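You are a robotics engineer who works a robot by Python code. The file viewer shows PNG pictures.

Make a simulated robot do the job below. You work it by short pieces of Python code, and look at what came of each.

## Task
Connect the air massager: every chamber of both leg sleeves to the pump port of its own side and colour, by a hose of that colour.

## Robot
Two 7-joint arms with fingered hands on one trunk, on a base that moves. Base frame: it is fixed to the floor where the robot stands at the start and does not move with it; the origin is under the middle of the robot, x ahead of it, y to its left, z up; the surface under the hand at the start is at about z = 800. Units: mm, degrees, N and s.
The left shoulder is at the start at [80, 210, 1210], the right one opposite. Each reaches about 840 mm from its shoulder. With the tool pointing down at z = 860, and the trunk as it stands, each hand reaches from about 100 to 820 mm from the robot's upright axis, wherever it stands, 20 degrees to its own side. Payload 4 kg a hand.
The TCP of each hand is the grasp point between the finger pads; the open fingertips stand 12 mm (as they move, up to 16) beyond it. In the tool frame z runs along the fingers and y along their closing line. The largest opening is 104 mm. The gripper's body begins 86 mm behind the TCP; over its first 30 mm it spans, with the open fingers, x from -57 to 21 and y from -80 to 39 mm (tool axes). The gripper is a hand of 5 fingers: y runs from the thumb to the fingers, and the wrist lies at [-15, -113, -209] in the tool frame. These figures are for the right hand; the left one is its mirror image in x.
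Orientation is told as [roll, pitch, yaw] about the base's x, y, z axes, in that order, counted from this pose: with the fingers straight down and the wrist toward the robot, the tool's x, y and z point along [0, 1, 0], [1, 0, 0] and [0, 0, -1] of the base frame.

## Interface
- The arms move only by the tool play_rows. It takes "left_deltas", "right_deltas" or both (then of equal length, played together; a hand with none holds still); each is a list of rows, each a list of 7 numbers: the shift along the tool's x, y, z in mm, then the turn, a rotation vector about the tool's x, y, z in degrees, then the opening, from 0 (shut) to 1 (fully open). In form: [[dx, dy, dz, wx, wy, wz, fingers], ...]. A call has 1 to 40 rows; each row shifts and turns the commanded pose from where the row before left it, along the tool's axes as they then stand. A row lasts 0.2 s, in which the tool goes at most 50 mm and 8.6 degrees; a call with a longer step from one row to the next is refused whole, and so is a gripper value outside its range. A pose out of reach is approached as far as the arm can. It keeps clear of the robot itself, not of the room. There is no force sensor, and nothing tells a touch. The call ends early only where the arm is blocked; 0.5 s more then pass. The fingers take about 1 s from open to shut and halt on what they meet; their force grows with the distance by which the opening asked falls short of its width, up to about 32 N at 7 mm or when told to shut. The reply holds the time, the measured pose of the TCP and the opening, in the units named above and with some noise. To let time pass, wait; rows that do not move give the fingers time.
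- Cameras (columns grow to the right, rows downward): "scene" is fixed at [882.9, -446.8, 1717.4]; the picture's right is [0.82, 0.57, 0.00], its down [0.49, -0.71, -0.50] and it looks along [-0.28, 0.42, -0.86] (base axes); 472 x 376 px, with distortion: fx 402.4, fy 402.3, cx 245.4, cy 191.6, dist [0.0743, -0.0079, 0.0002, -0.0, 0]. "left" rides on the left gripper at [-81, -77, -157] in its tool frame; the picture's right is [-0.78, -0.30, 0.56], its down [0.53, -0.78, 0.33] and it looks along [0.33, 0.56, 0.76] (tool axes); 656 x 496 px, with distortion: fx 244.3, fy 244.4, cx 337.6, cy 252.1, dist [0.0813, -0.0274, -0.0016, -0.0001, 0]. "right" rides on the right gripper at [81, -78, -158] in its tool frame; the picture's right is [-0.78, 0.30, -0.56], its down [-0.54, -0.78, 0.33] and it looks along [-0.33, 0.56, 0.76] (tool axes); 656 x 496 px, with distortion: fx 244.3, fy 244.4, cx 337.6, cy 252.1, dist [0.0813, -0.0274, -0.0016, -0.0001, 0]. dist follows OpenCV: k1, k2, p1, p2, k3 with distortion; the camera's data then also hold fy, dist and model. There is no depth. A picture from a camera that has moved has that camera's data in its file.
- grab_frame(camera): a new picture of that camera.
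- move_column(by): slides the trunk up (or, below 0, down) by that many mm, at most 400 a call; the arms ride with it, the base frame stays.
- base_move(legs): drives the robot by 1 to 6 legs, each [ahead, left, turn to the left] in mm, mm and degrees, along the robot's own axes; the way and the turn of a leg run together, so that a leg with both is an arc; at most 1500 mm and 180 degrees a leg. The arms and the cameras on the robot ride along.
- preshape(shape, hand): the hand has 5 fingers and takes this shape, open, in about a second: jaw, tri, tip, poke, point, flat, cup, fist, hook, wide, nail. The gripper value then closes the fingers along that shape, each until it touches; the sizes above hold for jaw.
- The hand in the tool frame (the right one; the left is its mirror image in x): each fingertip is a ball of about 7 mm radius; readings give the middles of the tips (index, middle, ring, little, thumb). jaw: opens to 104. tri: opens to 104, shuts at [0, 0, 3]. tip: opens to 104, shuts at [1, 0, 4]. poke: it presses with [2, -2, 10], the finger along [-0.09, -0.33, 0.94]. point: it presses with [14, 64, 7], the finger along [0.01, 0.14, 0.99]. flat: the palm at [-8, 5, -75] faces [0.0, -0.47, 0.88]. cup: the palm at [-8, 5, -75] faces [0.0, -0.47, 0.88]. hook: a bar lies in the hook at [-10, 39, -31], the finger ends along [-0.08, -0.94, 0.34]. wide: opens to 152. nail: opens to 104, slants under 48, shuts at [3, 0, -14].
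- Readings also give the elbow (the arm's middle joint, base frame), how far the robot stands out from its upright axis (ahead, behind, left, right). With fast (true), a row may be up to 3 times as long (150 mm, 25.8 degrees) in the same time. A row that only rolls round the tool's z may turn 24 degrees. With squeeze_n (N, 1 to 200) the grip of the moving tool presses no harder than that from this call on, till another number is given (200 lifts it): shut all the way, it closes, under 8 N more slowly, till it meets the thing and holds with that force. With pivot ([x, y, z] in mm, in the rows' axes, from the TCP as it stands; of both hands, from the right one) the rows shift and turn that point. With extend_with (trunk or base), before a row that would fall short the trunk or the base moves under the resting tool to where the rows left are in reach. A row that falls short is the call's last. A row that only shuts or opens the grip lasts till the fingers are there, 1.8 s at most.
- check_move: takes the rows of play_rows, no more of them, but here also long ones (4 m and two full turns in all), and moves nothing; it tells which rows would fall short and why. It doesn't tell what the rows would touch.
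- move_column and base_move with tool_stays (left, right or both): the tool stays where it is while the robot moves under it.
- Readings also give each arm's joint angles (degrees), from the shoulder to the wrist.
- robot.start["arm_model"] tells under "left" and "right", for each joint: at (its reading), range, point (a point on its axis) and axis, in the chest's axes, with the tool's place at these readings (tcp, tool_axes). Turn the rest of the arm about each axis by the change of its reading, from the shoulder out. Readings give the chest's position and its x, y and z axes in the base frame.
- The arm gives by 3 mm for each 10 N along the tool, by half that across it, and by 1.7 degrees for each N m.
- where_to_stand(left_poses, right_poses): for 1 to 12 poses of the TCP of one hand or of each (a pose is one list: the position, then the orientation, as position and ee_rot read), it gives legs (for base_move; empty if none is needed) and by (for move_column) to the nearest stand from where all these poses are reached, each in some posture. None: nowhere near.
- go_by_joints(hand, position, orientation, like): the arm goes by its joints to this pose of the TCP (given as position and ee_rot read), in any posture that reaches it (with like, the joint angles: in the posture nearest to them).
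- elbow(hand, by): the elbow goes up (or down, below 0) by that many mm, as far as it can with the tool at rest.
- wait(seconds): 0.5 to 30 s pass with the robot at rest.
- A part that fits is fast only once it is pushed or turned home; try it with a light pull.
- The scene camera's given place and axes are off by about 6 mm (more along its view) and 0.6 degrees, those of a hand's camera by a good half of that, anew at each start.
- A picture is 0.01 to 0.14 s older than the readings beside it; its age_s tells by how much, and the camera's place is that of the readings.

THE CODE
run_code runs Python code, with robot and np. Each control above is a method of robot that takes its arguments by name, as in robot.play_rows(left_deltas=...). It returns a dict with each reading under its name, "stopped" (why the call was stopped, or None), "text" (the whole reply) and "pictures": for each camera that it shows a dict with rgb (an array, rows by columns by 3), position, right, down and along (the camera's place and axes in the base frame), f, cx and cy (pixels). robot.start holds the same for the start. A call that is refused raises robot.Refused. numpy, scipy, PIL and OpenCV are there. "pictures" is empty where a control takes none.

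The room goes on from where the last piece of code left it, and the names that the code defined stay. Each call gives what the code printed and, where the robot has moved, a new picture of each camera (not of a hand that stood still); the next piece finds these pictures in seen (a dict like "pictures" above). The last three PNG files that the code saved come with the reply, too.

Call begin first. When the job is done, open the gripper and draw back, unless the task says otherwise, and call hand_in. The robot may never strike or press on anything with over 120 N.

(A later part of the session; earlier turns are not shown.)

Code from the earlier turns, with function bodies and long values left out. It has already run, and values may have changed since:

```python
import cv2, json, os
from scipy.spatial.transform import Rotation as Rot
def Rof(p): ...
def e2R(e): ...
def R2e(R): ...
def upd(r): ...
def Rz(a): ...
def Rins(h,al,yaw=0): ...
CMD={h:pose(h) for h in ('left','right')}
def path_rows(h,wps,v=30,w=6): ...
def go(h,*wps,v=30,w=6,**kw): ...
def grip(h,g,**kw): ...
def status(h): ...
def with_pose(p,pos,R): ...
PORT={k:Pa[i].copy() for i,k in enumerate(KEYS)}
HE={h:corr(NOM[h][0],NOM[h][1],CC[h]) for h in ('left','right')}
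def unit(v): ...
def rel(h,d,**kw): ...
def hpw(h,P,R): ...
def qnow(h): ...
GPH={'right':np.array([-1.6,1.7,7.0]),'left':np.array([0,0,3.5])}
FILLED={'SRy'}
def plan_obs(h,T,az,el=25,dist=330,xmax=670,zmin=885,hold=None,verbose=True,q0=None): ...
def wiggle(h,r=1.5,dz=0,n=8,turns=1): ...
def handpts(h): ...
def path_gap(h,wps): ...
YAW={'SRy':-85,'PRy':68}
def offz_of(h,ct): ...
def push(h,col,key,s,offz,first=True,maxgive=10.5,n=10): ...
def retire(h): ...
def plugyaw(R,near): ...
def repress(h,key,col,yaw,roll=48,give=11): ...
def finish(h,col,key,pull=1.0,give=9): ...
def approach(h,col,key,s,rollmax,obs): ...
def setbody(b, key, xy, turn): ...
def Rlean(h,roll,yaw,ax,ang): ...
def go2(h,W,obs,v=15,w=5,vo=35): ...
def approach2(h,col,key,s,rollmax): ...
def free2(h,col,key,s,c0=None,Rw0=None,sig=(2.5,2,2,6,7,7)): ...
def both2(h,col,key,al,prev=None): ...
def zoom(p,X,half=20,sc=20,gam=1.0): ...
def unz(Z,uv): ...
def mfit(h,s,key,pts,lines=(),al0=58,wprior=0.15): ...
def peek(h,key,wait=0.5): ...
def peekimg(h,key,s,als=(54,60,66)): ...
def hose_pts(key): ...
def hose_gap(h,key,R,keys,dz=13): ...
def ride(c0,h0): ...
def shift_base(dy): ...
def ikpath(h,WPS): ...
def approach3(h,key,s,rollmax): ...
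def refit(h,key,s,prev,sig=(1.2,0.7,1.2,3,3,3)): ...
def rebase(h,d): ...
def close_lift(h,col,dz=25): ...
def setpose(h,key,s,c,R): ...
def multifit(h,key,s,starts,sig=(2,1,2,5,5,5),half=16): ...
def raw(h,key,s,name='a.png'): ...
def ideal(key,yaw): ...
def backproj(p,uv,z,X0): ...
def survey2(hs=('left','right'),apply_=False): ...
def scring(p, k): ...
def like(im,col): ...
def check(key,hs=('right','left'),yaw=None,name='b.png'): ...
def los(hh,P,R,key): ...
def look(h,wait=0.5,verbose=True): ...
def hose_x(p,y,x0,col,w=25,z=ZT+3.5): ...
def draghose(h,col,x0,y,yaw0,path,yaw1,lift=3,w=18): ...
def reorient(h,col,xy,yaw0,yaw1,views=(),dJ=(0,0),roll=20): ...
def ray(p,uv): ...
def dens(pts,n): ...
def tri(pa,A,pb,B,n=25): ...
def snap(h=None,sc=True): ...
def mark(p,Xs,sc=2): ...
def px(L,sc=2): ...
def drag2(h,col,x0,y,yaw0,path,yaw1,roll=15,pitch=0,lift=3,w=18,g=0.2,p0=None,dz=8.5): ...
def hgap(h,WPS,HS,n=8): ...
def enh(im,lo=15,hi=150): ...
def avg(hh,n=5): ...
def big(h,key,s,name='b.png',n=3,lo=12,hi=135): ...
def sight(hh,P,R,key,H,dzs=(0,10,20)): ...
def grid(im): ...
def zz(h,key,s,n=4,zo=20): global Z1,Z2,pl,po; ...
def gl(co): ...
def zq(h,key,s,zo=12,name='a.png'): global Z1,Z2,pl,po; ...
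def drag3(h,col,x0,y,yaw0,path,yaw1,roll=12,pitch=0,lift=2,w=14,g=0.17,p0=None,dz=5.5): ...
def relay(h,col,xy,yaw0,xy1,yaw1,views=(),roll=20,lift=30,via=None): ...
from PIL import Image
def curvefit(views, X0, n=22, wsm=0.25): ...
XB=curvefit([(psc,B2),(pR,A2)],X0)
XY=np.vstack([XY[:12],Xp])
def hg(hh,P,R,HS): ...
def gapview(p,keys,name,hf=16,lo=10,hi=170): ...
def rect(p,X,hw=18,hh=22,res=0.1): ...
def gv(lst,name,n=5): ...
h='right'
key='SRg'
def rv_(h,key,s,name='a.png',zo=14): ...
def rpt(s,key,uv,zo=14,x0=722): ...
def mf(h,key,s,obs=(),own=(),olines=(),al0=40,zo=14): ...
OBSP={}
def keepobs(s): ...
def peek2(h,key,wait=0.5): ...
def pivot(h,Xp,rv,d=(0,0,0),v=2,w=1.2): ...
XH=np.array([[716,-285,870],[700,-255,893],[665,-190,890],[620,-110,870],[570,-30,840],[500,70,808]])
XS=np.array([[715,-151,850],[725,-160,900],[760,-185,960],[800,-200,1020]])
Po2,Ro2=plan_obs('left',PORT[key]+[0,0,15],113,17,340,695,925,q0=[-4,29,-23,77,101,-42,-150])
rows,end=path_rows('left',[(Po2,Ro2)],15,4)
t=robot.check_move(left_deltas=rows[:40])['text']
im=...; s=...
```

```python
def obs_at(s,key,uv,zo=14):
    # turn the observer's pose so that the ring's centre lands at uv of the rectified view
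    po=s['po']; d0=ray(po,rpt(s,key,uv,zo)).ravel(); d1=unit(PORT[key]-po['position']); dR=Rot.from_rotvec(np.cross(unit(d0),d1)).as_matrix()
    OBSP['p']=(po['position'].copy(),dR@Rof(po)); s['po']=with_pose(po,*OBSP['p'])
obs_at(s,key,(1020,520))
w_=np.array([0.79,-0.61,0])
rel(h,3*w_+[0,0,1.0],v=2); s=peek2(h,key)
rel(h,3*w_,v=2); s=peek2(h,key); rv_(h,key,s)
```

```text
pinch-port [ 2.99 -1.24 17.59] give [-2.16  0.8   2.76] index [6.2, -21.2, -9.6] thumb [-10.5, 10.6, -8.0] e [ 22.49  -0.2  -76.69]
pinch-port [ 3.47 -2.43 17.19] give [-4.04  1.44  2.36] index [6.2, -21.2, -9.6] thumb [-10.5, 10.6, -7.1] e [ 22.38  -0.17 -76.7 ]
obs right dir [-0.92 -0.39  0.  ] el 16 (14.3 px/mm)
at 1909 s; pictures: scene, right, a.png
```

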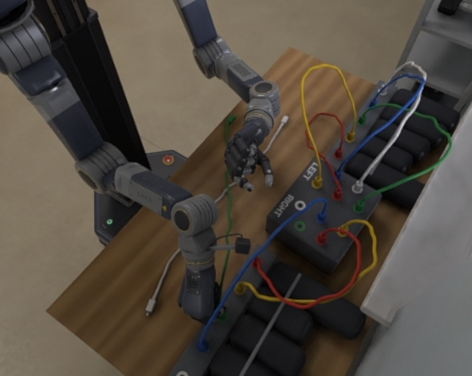

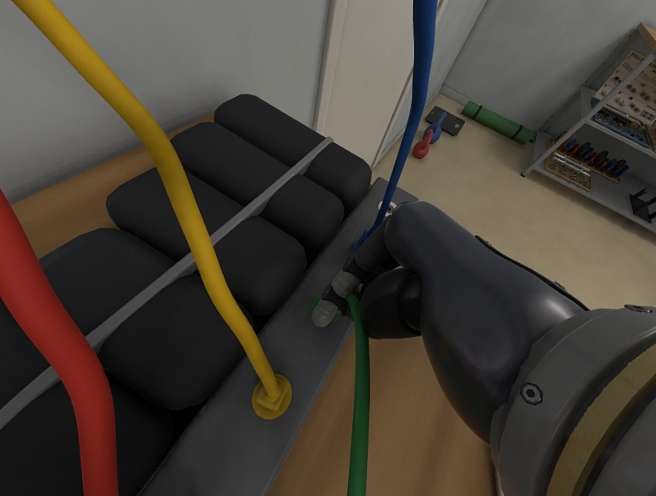

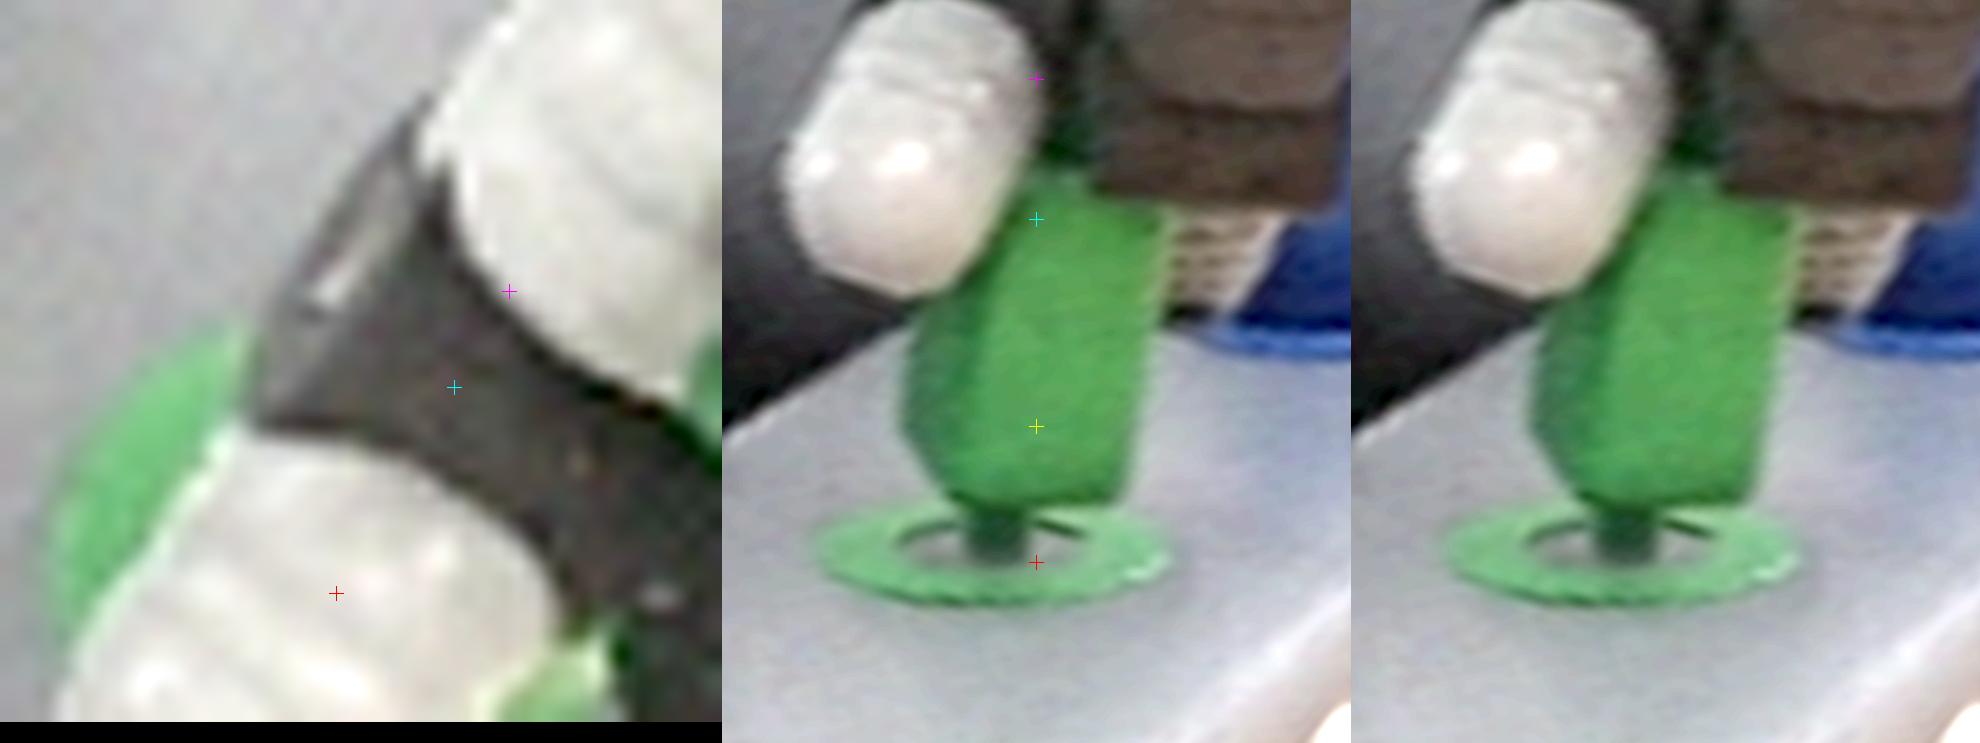

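```python
survey2(('left','right'))
print(handpts('right').round()[:10])
Xn=PORT[key]+[0,0,-2]; Pc,Rc_=s['P'],s['Rt']
XBp=np.vstack([XB,[[721,-361,826]]])
for dy in (0,15,30,45):
  for ang in (0,5,10):
    dR=Rz(dy)@Rot.from_rotvec(np.radians(ang)*np.array([0,1,0])).as_matrix(); Pn=Xn+dR@(Pc+[0,-4,0]-Xn); Rn_=dR@Rc_
    Y,r=hpw(h,Pn,Rn_); D=(np.linalg.norm(Y[:,None]-dens(XBp,120)[None],axis=2)-r[:,None]).min(1)-3
    print(dy,ang,R2e(Rn_).round(),'cam',(Pn+Rn_@HE[h][0]).round(),'min',D.min().round(),'at',D.argmin(),Y[D.argmin()].round(),'| hand only',D[7:].min().round(),Y[7+D[7:].argmin()].round(),'low',(Y[:,2]-r).min().round())
```

```text
left few pump rings
right few pump rings
[[   0.   16.    4.    9.]
 [   0.  -16.    4.    9.]
 [ -46.   20.  -45.   13.]
 [ -20.   25.  -33.   13.]
 [  10.   33.  -80.   12.]
 [ -48.   25.  -80.   12.]
 [   0.  -32.  -55.   13.]
 [ -15.  -20.  -95.   30.]
 [ -15.  -70. -145.   36.]
 [ -15. -113. -209.   50.]]
0 0 [ 22.  -0. -77.] cam [ 715. -219. 1020.] min 20.0 at 4 [ 709. -332.  927.] | hand only 26.0 [ 715. -212. 1036.] low 837.0
0 5 [ 18.   1. -77.] cam [ 732. -219. 1019.] min 13.0 at 10 [ 734. -212. 1036.] | hand only 13.0 [ 734. -212. 1036.] low 836.0
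0 10 [ 13.   2. -77.] cam [ 749. -219. 1018.] min 8.0 at 10 [ 752. -212. 1034.] | hand only 8.0 [ 752. -212. 1034.] low 835.0
15 0 [ 22.  -0. -62.] cam [ 697. -223. 1020.] min 13.0 at 4 [ 720. -334.  927.] | hand only 42.0 [ 695. -216. 1036.] low 837.0
15 5 [ 18.   1. -62.] cam [ 713. -218. 1019.] min 13.0 at 4 [ 729. -332.  928.] | hand only 28.0 [ 713. -211. 1036.] low 836.0
15 10 [ 13.   2. -62.] cam [ 730. -214. 1018.] min 15.0 at 4 [ 737. -329.  928.] | hand only 17.0 [ 731. -207. 1034.] low 835.0
30 0 [ 22.  -0. -47.] cam [ 680. -231. 1020.] min 12.0 at 4 [ 731. -332.  927.] | hand only 38.0 [ 674. -314.  932.] low 837.0
30 5 [ 18.   1. -47.] cam [ 695. -223. 1019.] min 14.0 at 2 [ 698. -347.  878.] | hand only 33.0 [ 682. -309.  936.] low 836.0
30 10 [ 13.   2. -47.] cam [ 710. -214. 1018.] min 13.0 at 2 [ 702. -345.  882.] | hand only 29.0 [ 691. -304.  939.] low 835.0
45 0 [ 22.  -0. -32.] cam [ 666. -243. 1020.] min -0.0 at 2 [ 710. -354.  874.] | hand only 26.0 [ 681. -325.  932.] low 837.0
45 5 [ 18.   1. -32.] cam [ 678. -231. 1019.] min -0.0 at 2 [ 713. -351.  878.] | hand only 24.0 [ 688. -318.  936.] low 836.0
45 10 [ 13.   2. -32.] cam [ 690. -219. 1018.] min -3.0 at 5 [ 717. -359.  915.] | hand only 21.0 [ 695. -311.  939.] low 835.0
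at 1909 s; pictures: none, as the robot has not moved
```

```python
for k in PORT:
    if k[:2]=='SR': PORT[k][:2]+=np.array([3.4,-0.2])
ax=np.cross([0,0,1],unit(np.array([1,-0.15,0])))
pivot(h,PORT[key]+[0,0,-2],9*ax,d=(-0.6,-1.0,0),w=1.5); s=peek2(h,key); rv_(h,key,s); status(h)
```

```text
pinch-port [ 6.65 -3.72 16.02] give [0.54 1.34 2.11] index [6.2, -21.2, -9.6] thumb [-10.5, 10.6, -7.1] e [ 14.36   2.97 -76.81]
obs right dir [-0.92 -0.4   0.  ] el 16 (14.3 px/mm)
right [ 726.2 -294.5  850.3] [ 14.2   2.9 -76.8] w 6.1 q [  8.6  37.8  -5.6  66.8 -25.7 -82.2  77.1] el [ 354.  -193.1  959.3] err [-1.19  3.12  4.94] [ 0.02 -0.08  0.96]
at 1911 s; pictures: scene, right, a.png
```

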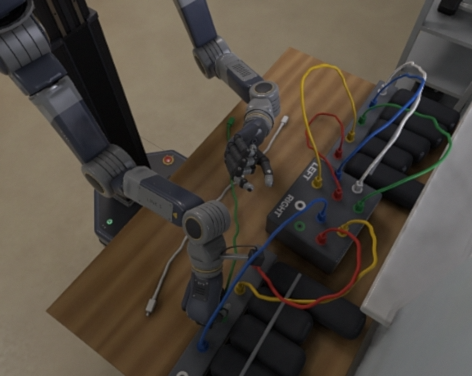

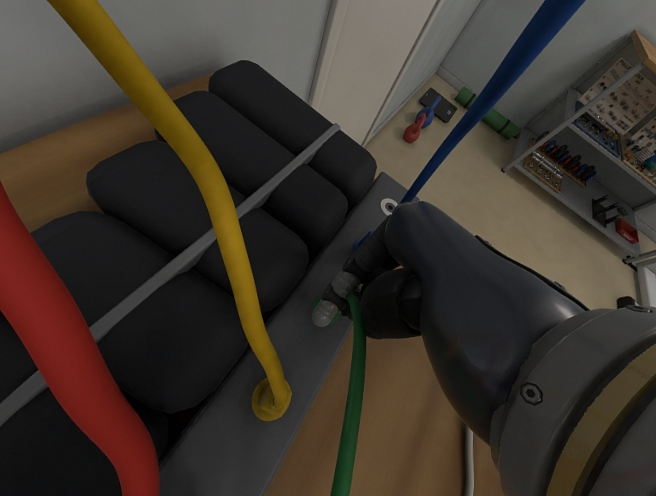

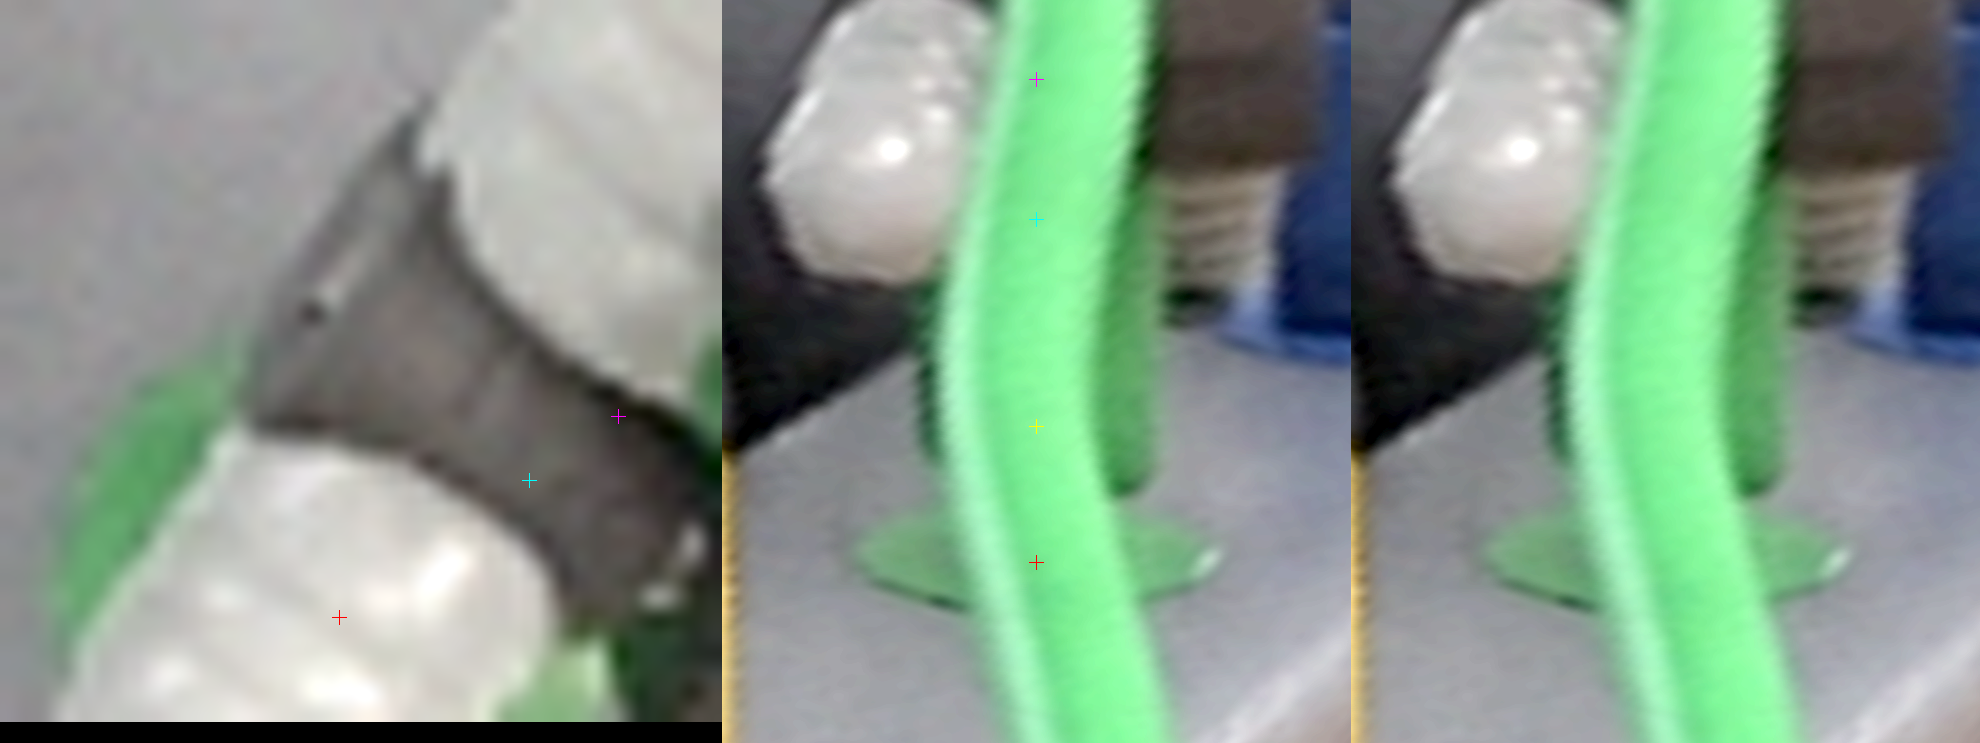

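```python
Po3,Ro3=plan_obs('left',PORT[key]+[0,0,15],122,17,340,685,928,q0=qnow('left')); print(hg('left',Po3,Ro3,[XH,XY,XB,XS]),path_gap('left',[(Po3,Ro3)]))
print(go('left',(Po3,Ro3),v=15,w=4)); status('left')
s=peek(h,key); s['po']['rgb']=avg('left',2).round().astype(np.uint8); rv_(h,key,s)
```

```text
obs left [ 668.  -75. 1055.] [  89.  -20. -107.] q [  -8.   20.  -23.   90.   82.  -21. -142.] cost 2.2 dist 385 az 122 el 17 gap 59 low 927
[101, 92, 90, 154] (48, 924)
True
left [ 667.2  -74.5 1051.7] [  89.4  -19.2 -107.6] w 25.4 q [  -4.9   19.7  -27.6   90.3   82.5  -19.9 -142.3] el [273.4 254.2 919.5] err [-1.2   0.73 -3.15] [ 0.41 -0.21 -0.17]
pinch-port [ 6.62 -3.87 15.9 ] give [0.52 1.19 1.99] index [6.2, -21.2, -9.6] thumb [-10.5, 10.6, -7.1] e [ 14.35   2.96 -76.83]
obs right dir [-0.85 -0.53  0.  ] el 16 (14.3 px/mm)
at 1913 s; pictures: scene, left, a.png
```

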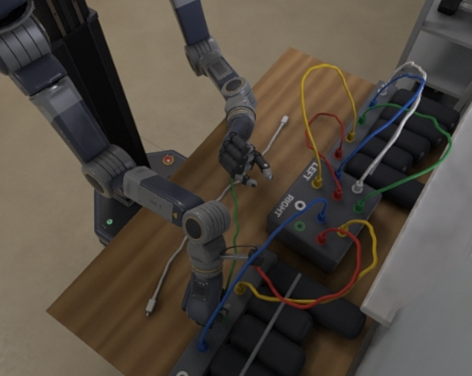

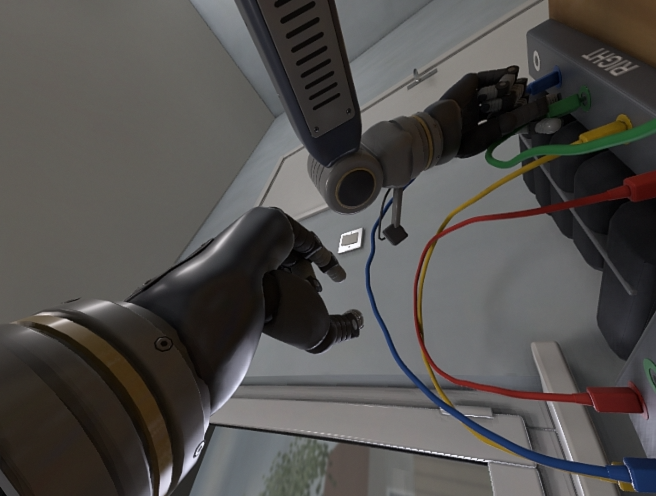

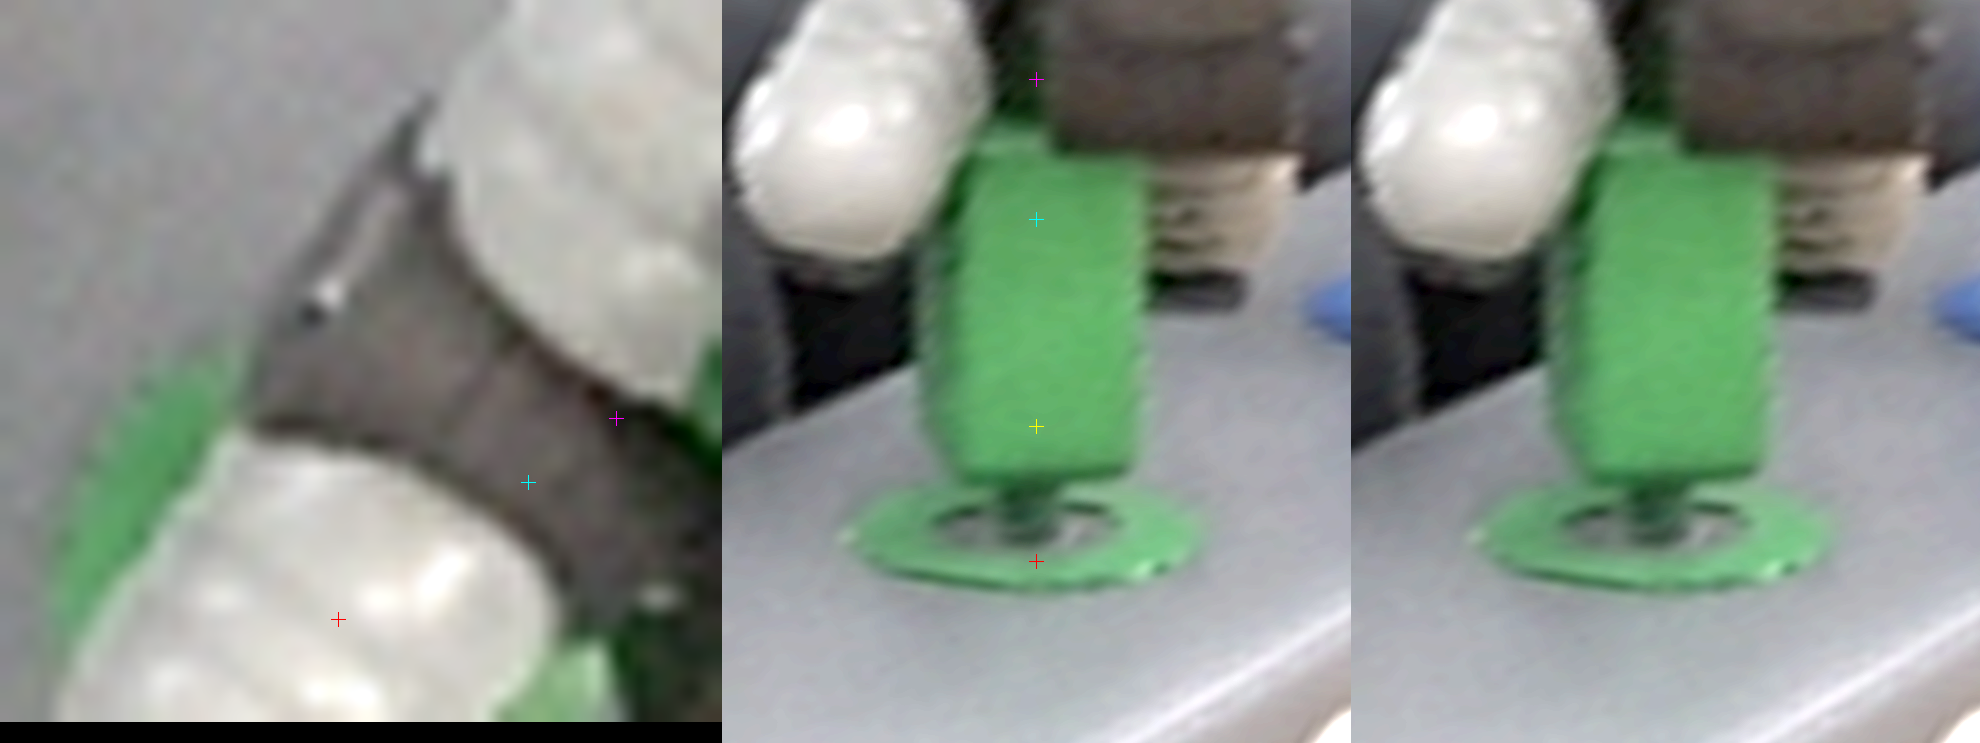

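```python
obs_at(s,key,(1024,538))
ax=np.cross([0,0,1],unit(np.array([0.75,-0.66,0])))
pivot(h,PORT[key]+[0,0,-2],3*ax,d=(0,-0.5,-1),w=1.5); rel(h,[0,0,-3],v=1.5); s=peek2(h,key); rv_(h,key,s)
```

```text
pinch-port [ 7.72 -6.66 14.43] give [ 0.99 -0.54  4.96] index [7.3, -21.2, -9.6] thumb [-10.5, 10.6, -7.1] e [ 12.55   5.28 -76.87]
obs right dir [-0.85 -0.53  0.  ] el 16 (14.3 px/mm)
at 1915 s; pictures: scene, a.png
```

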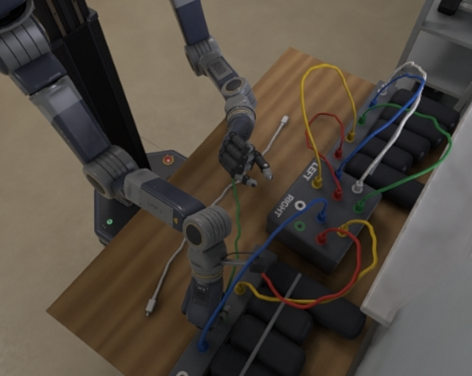

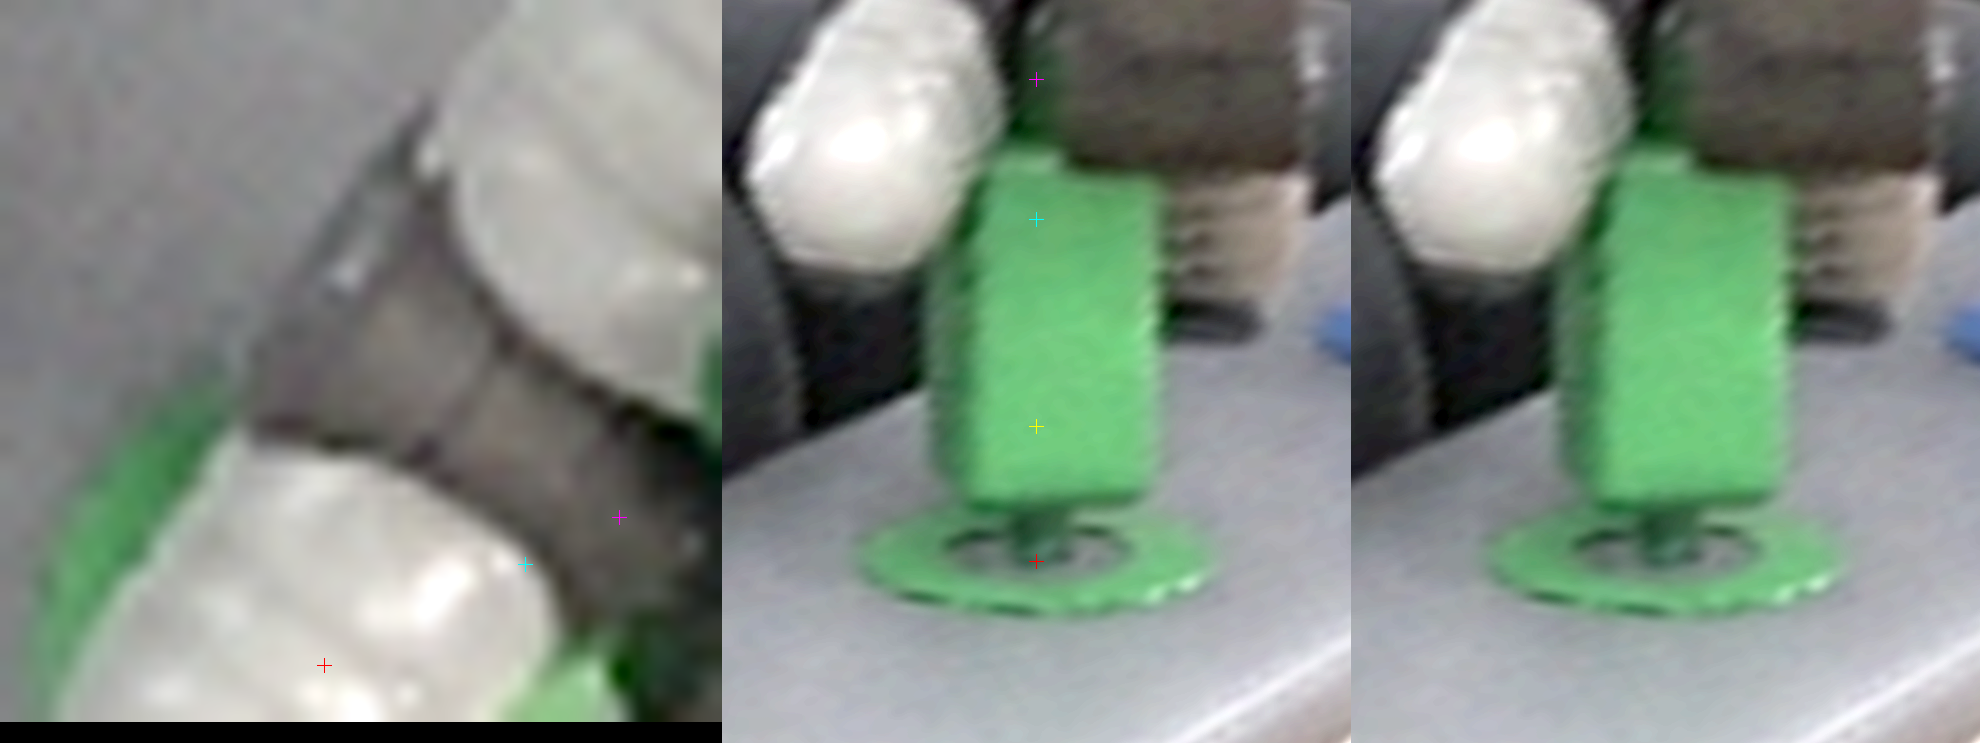

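```python
rel(h,[0.2,0.2,-3],v=1.5); s=peek2(h,key); z1=(s['P']+s['Rt']@GPH[h]-PORT[key])[2]
if z1>11.5: rel(h,[0,0,-2.5],v=1.5); s=peek2(h,key)
rv_(h,key,s)
```

```text
pinch-port [ 7.6  -6.7  11.13] give [ 0.69 -0.77  4.66] index [7.3, -21.2, -9.6] thumb [-10.5, 10.6, -7.1] e [ 12.45   5.29 -76.95]
obs right dir [-0.85 -0.53  0.  ] el 16 (14.3 px/mm)
at 1916 s; pictures: scene, right, a.png
```

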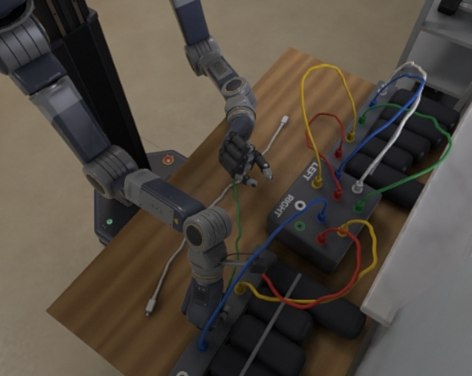

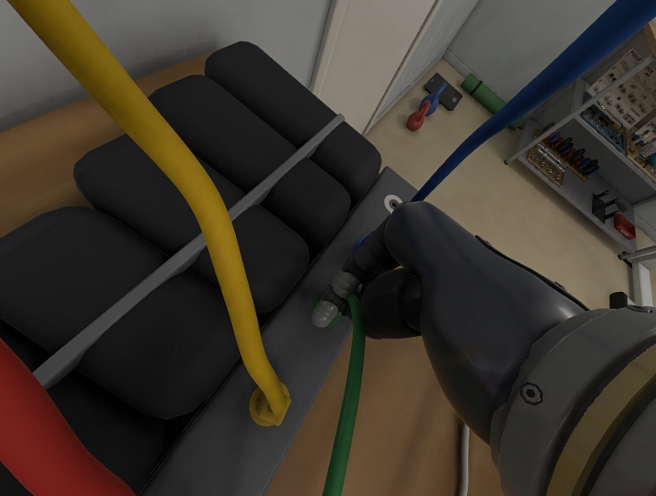

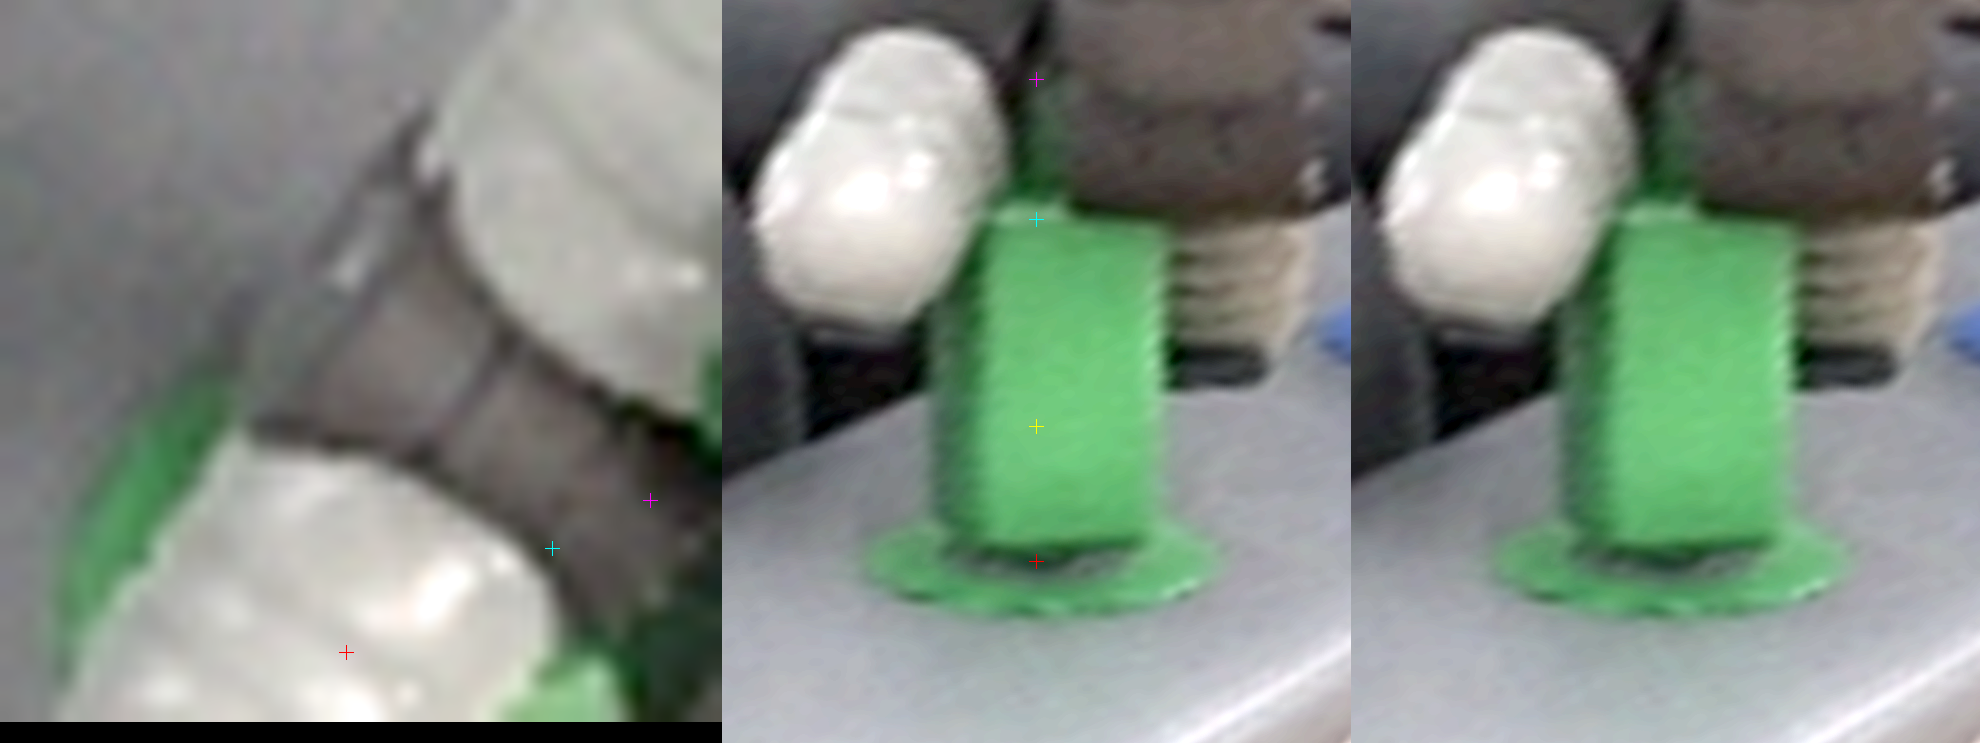

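```python
rel(h,[0.3,0.3,-3],v=1.5); s=peek2(h,key)
rel(h,[0,0,-2.5],v=1.5); s=peek2(h,key)
rv_(h,key,s)
```

```text
pinch-port [ 7.91 -5.71  9.97] give [ 0.68 -0.07  6.49] index [6.4, -20.9, -9.9] thumb [-10.5, 11.4, -7.6] e [ 12.56   5.15 -76.99]
pinch-port [ 7.92 -5.9   9.94] give [ 0.68 -0.26  8.97] index [6.4, -20.9, -9.9] thumb [-10.5, 11.4, -7.6] e [ 12.61   5.14 -76.94]
obs right dir [-0.85 -0.53  0.  ] el 16 (14.3 px/mm)
at 1919 s; pictures: scene, a.png
```

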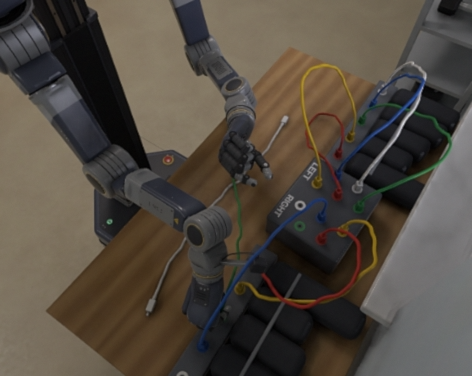

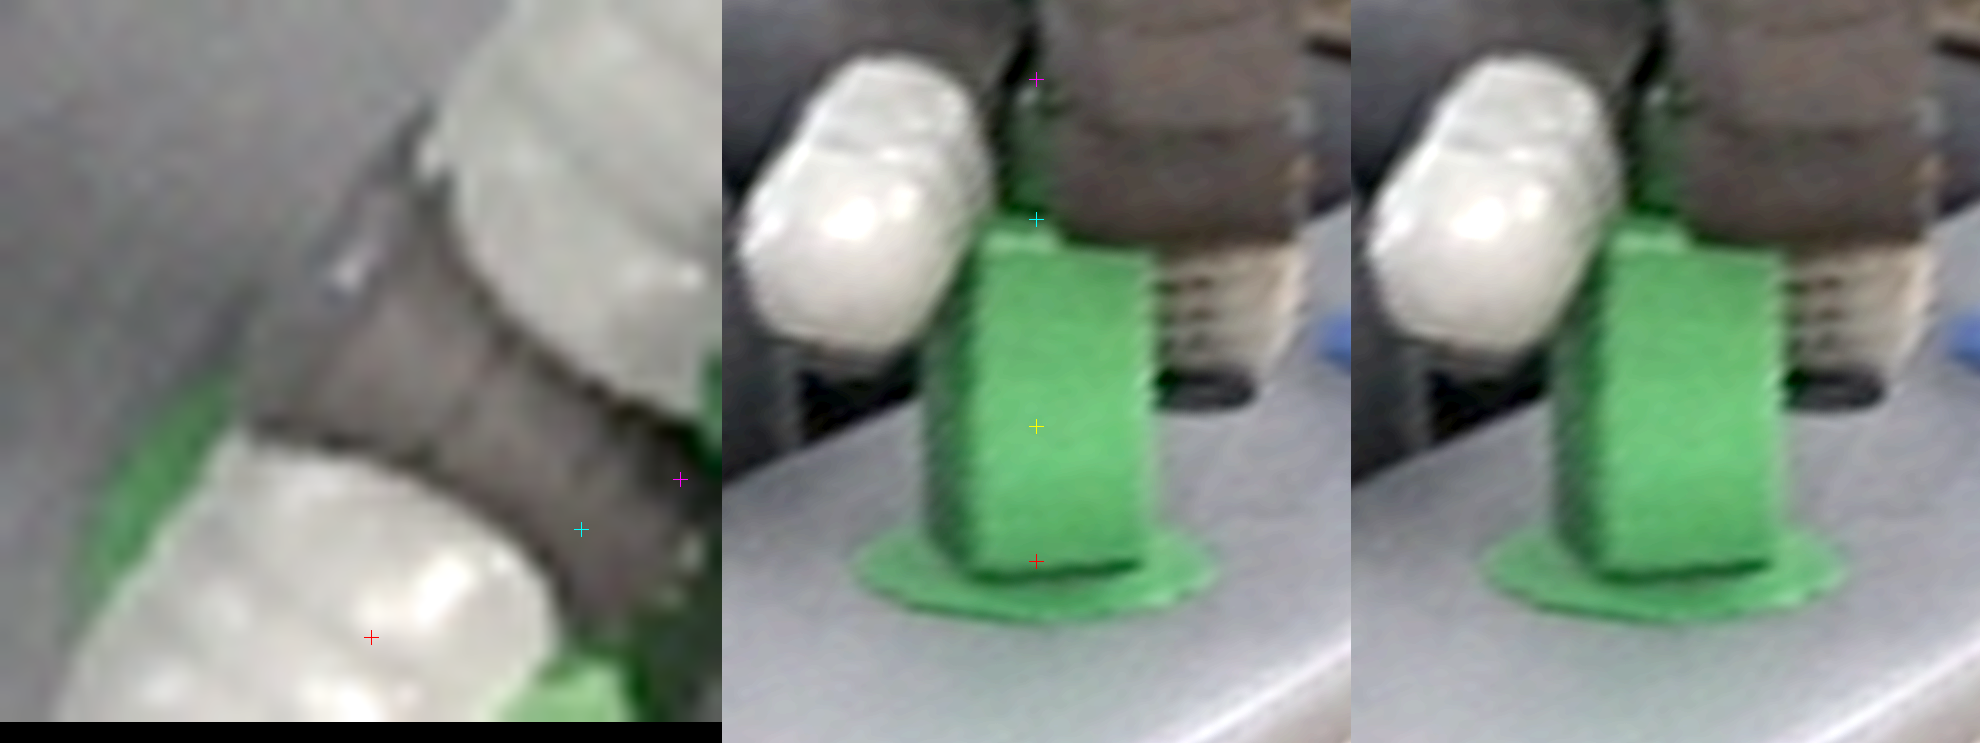

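```python
rel(h,[0,0,8],v=3); s=peek2(h,key)
grip(h,0.33); upd(robot.wait(seconds=0.8))
s=peek2(h,key); rv_(h,key,s)
im,el=rect(s['po'],PORT[key]+[-20,0,30],80,60,0.15); Image.fromarray(np.hstack([im,cv2.resize(zoom(s['p'],s['P'],80,5)[0],(800,800))])).save('b.png')
```

```text
pinch-port [ 7.62 -5.54 10.04] give [0.44 0.07 1.07] index [6.4, -20.9, -9.9] thumb [-10.5, 11.4, -7.6] e [ 12.3    5.41 -76.94]
pinch-port [ 8.83 -4.23 10.52] give [1.61 1.38 1.55] index [0.1, 23.2, 4.2] thumb [0.3, -24.7, 2.9] e [ 12.57   5.42 -76.86]
obs right dir [-0.85 -0.53  0.  ] el 16 (14.3 px/mm)
at 1923 s; pictures: scene, right, a.png, b.png
```

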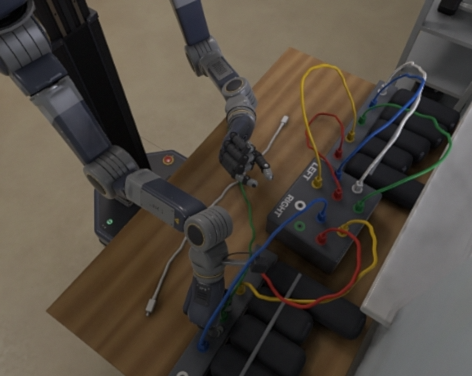

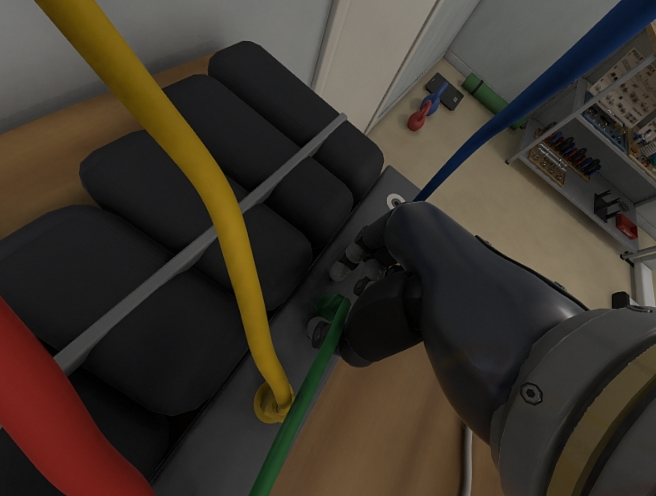

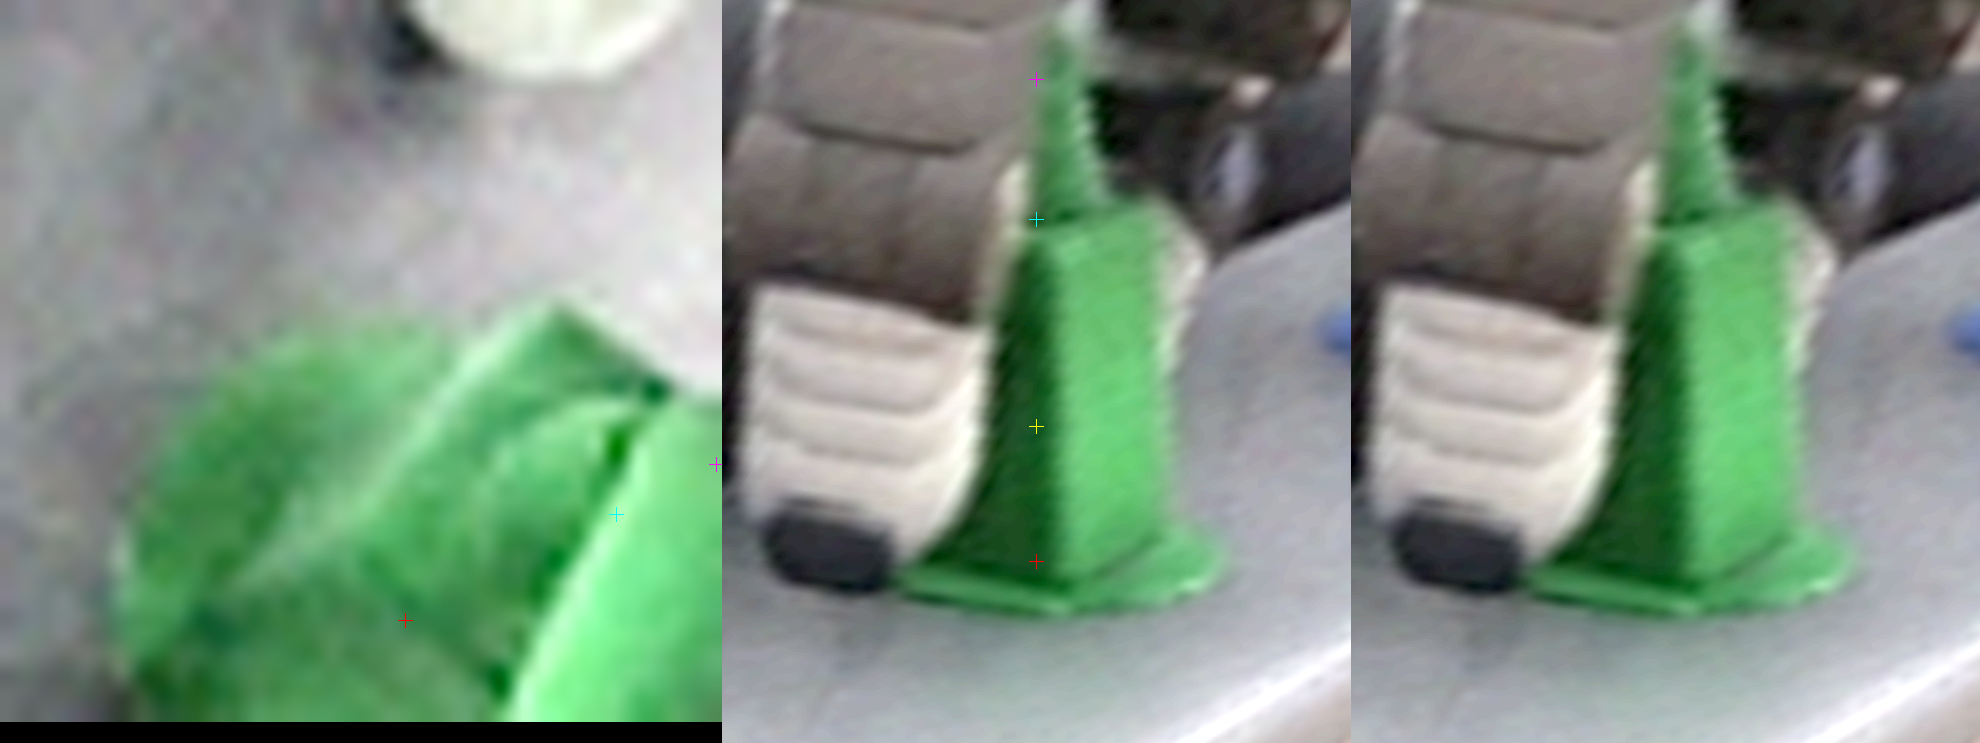

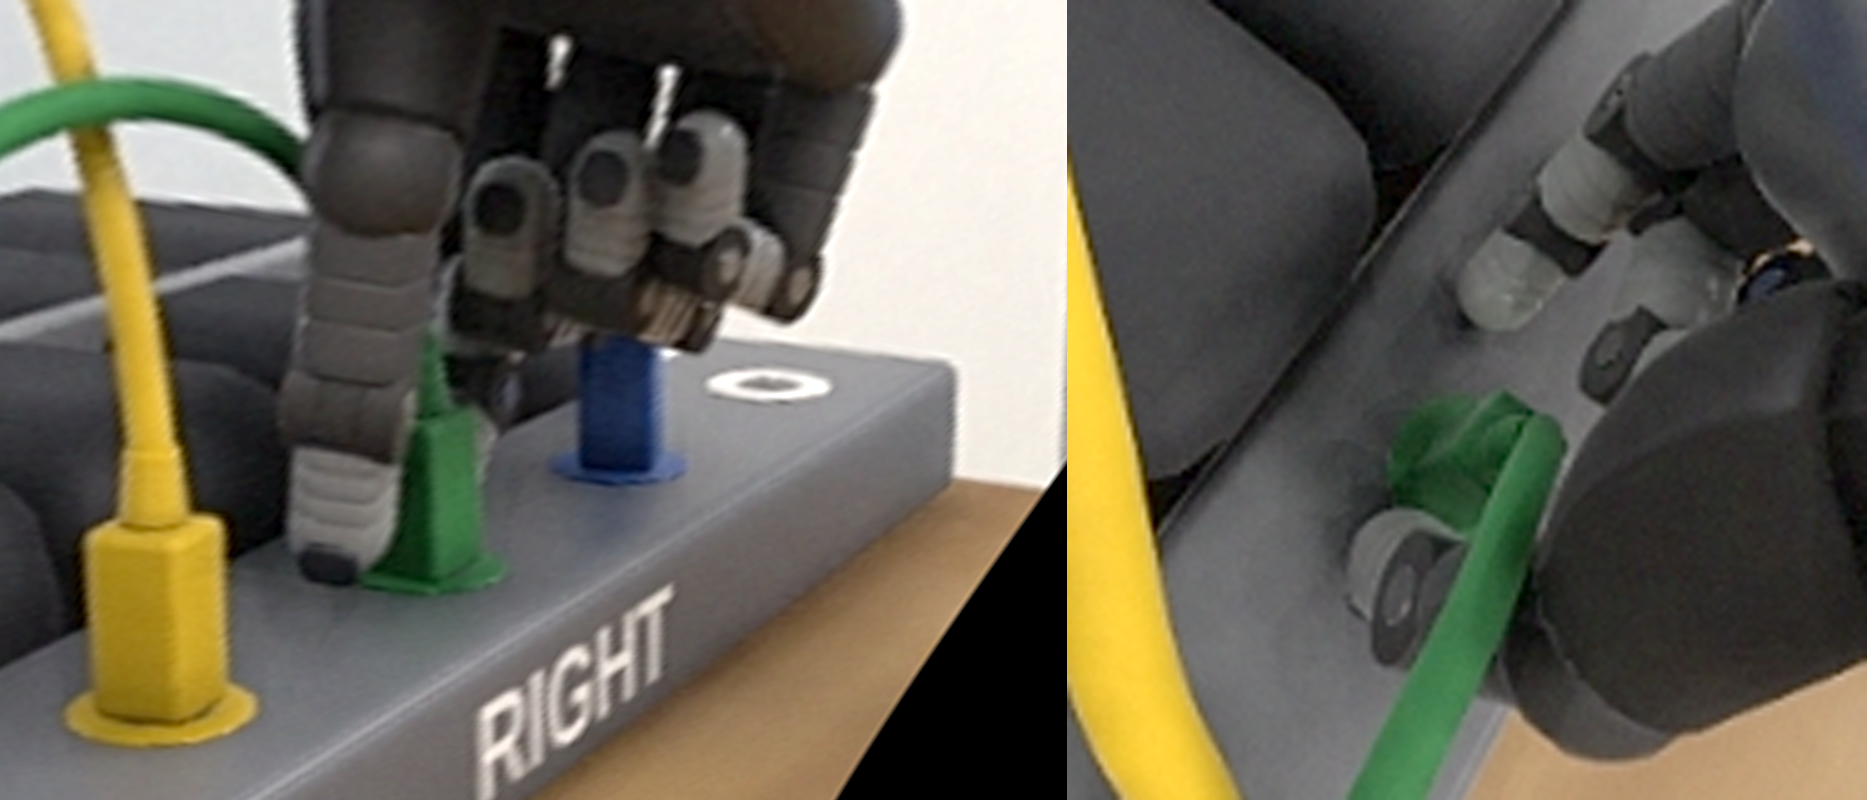

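```python
FILLED.add(key); YAW[key]=-104
P_,R_c=CMD[h][0].copy(),CMD[h][1].copy(); Rb_=Rins(h,30,-77)
W=[(P_+[-8,4,3],R_c),(P_+[-36,2,14],e2R([22,2,-77])),(P_+[-85,-8,60],Rb_)]
print(hgap(h,[(P+R@GPH[h],R) for P,R in W],[XB]),path_gap(h,W))
print(go(h,*W,v=8,w=3)); status(h)
p=look(h); po=look('left',wait=0); gv([(po,'SRg'),(po,'SRb'),(po,'SRy'),(p,'SRg')],'b.png'); snap(sc=True) if False else None
survey2(('right',))
```

```text
[[ 8.]
 [ 9.]
 [45.]] (68, 902)
True
right [ 644.3 -303.8  900.5] [ 30.   -0.1 -76. ] w 32.6 q [ 12.3  16.2  -2.9 102.2 -23.2 -78.4  73.6] el [ 248.8 -178.1  917.7] err [0.51 2.62 0.03] [-0.1  -0.02  1.  ]
pnp right SRw SRr~ SRy~ SRg~ SRb~ shift [ 0.61  1.87 -0.31] rot [-0.08 -0.07  0.08] rms 0.07
right true tcp [ 645.02 -302.68  900.1 ] [ 29.99   0.08 -76.03] off [ 1.23  3.74 -0.37]
pnp: no rings
  (usual correction)
left true tcp [ 668.76  -76.54 1049.38] [  89.28  -18.88 -107.8 ] off [ 0.36 -1.3  -5.47]
right few pump rings
at 1927 s; pictures: scene, right, b.png
```

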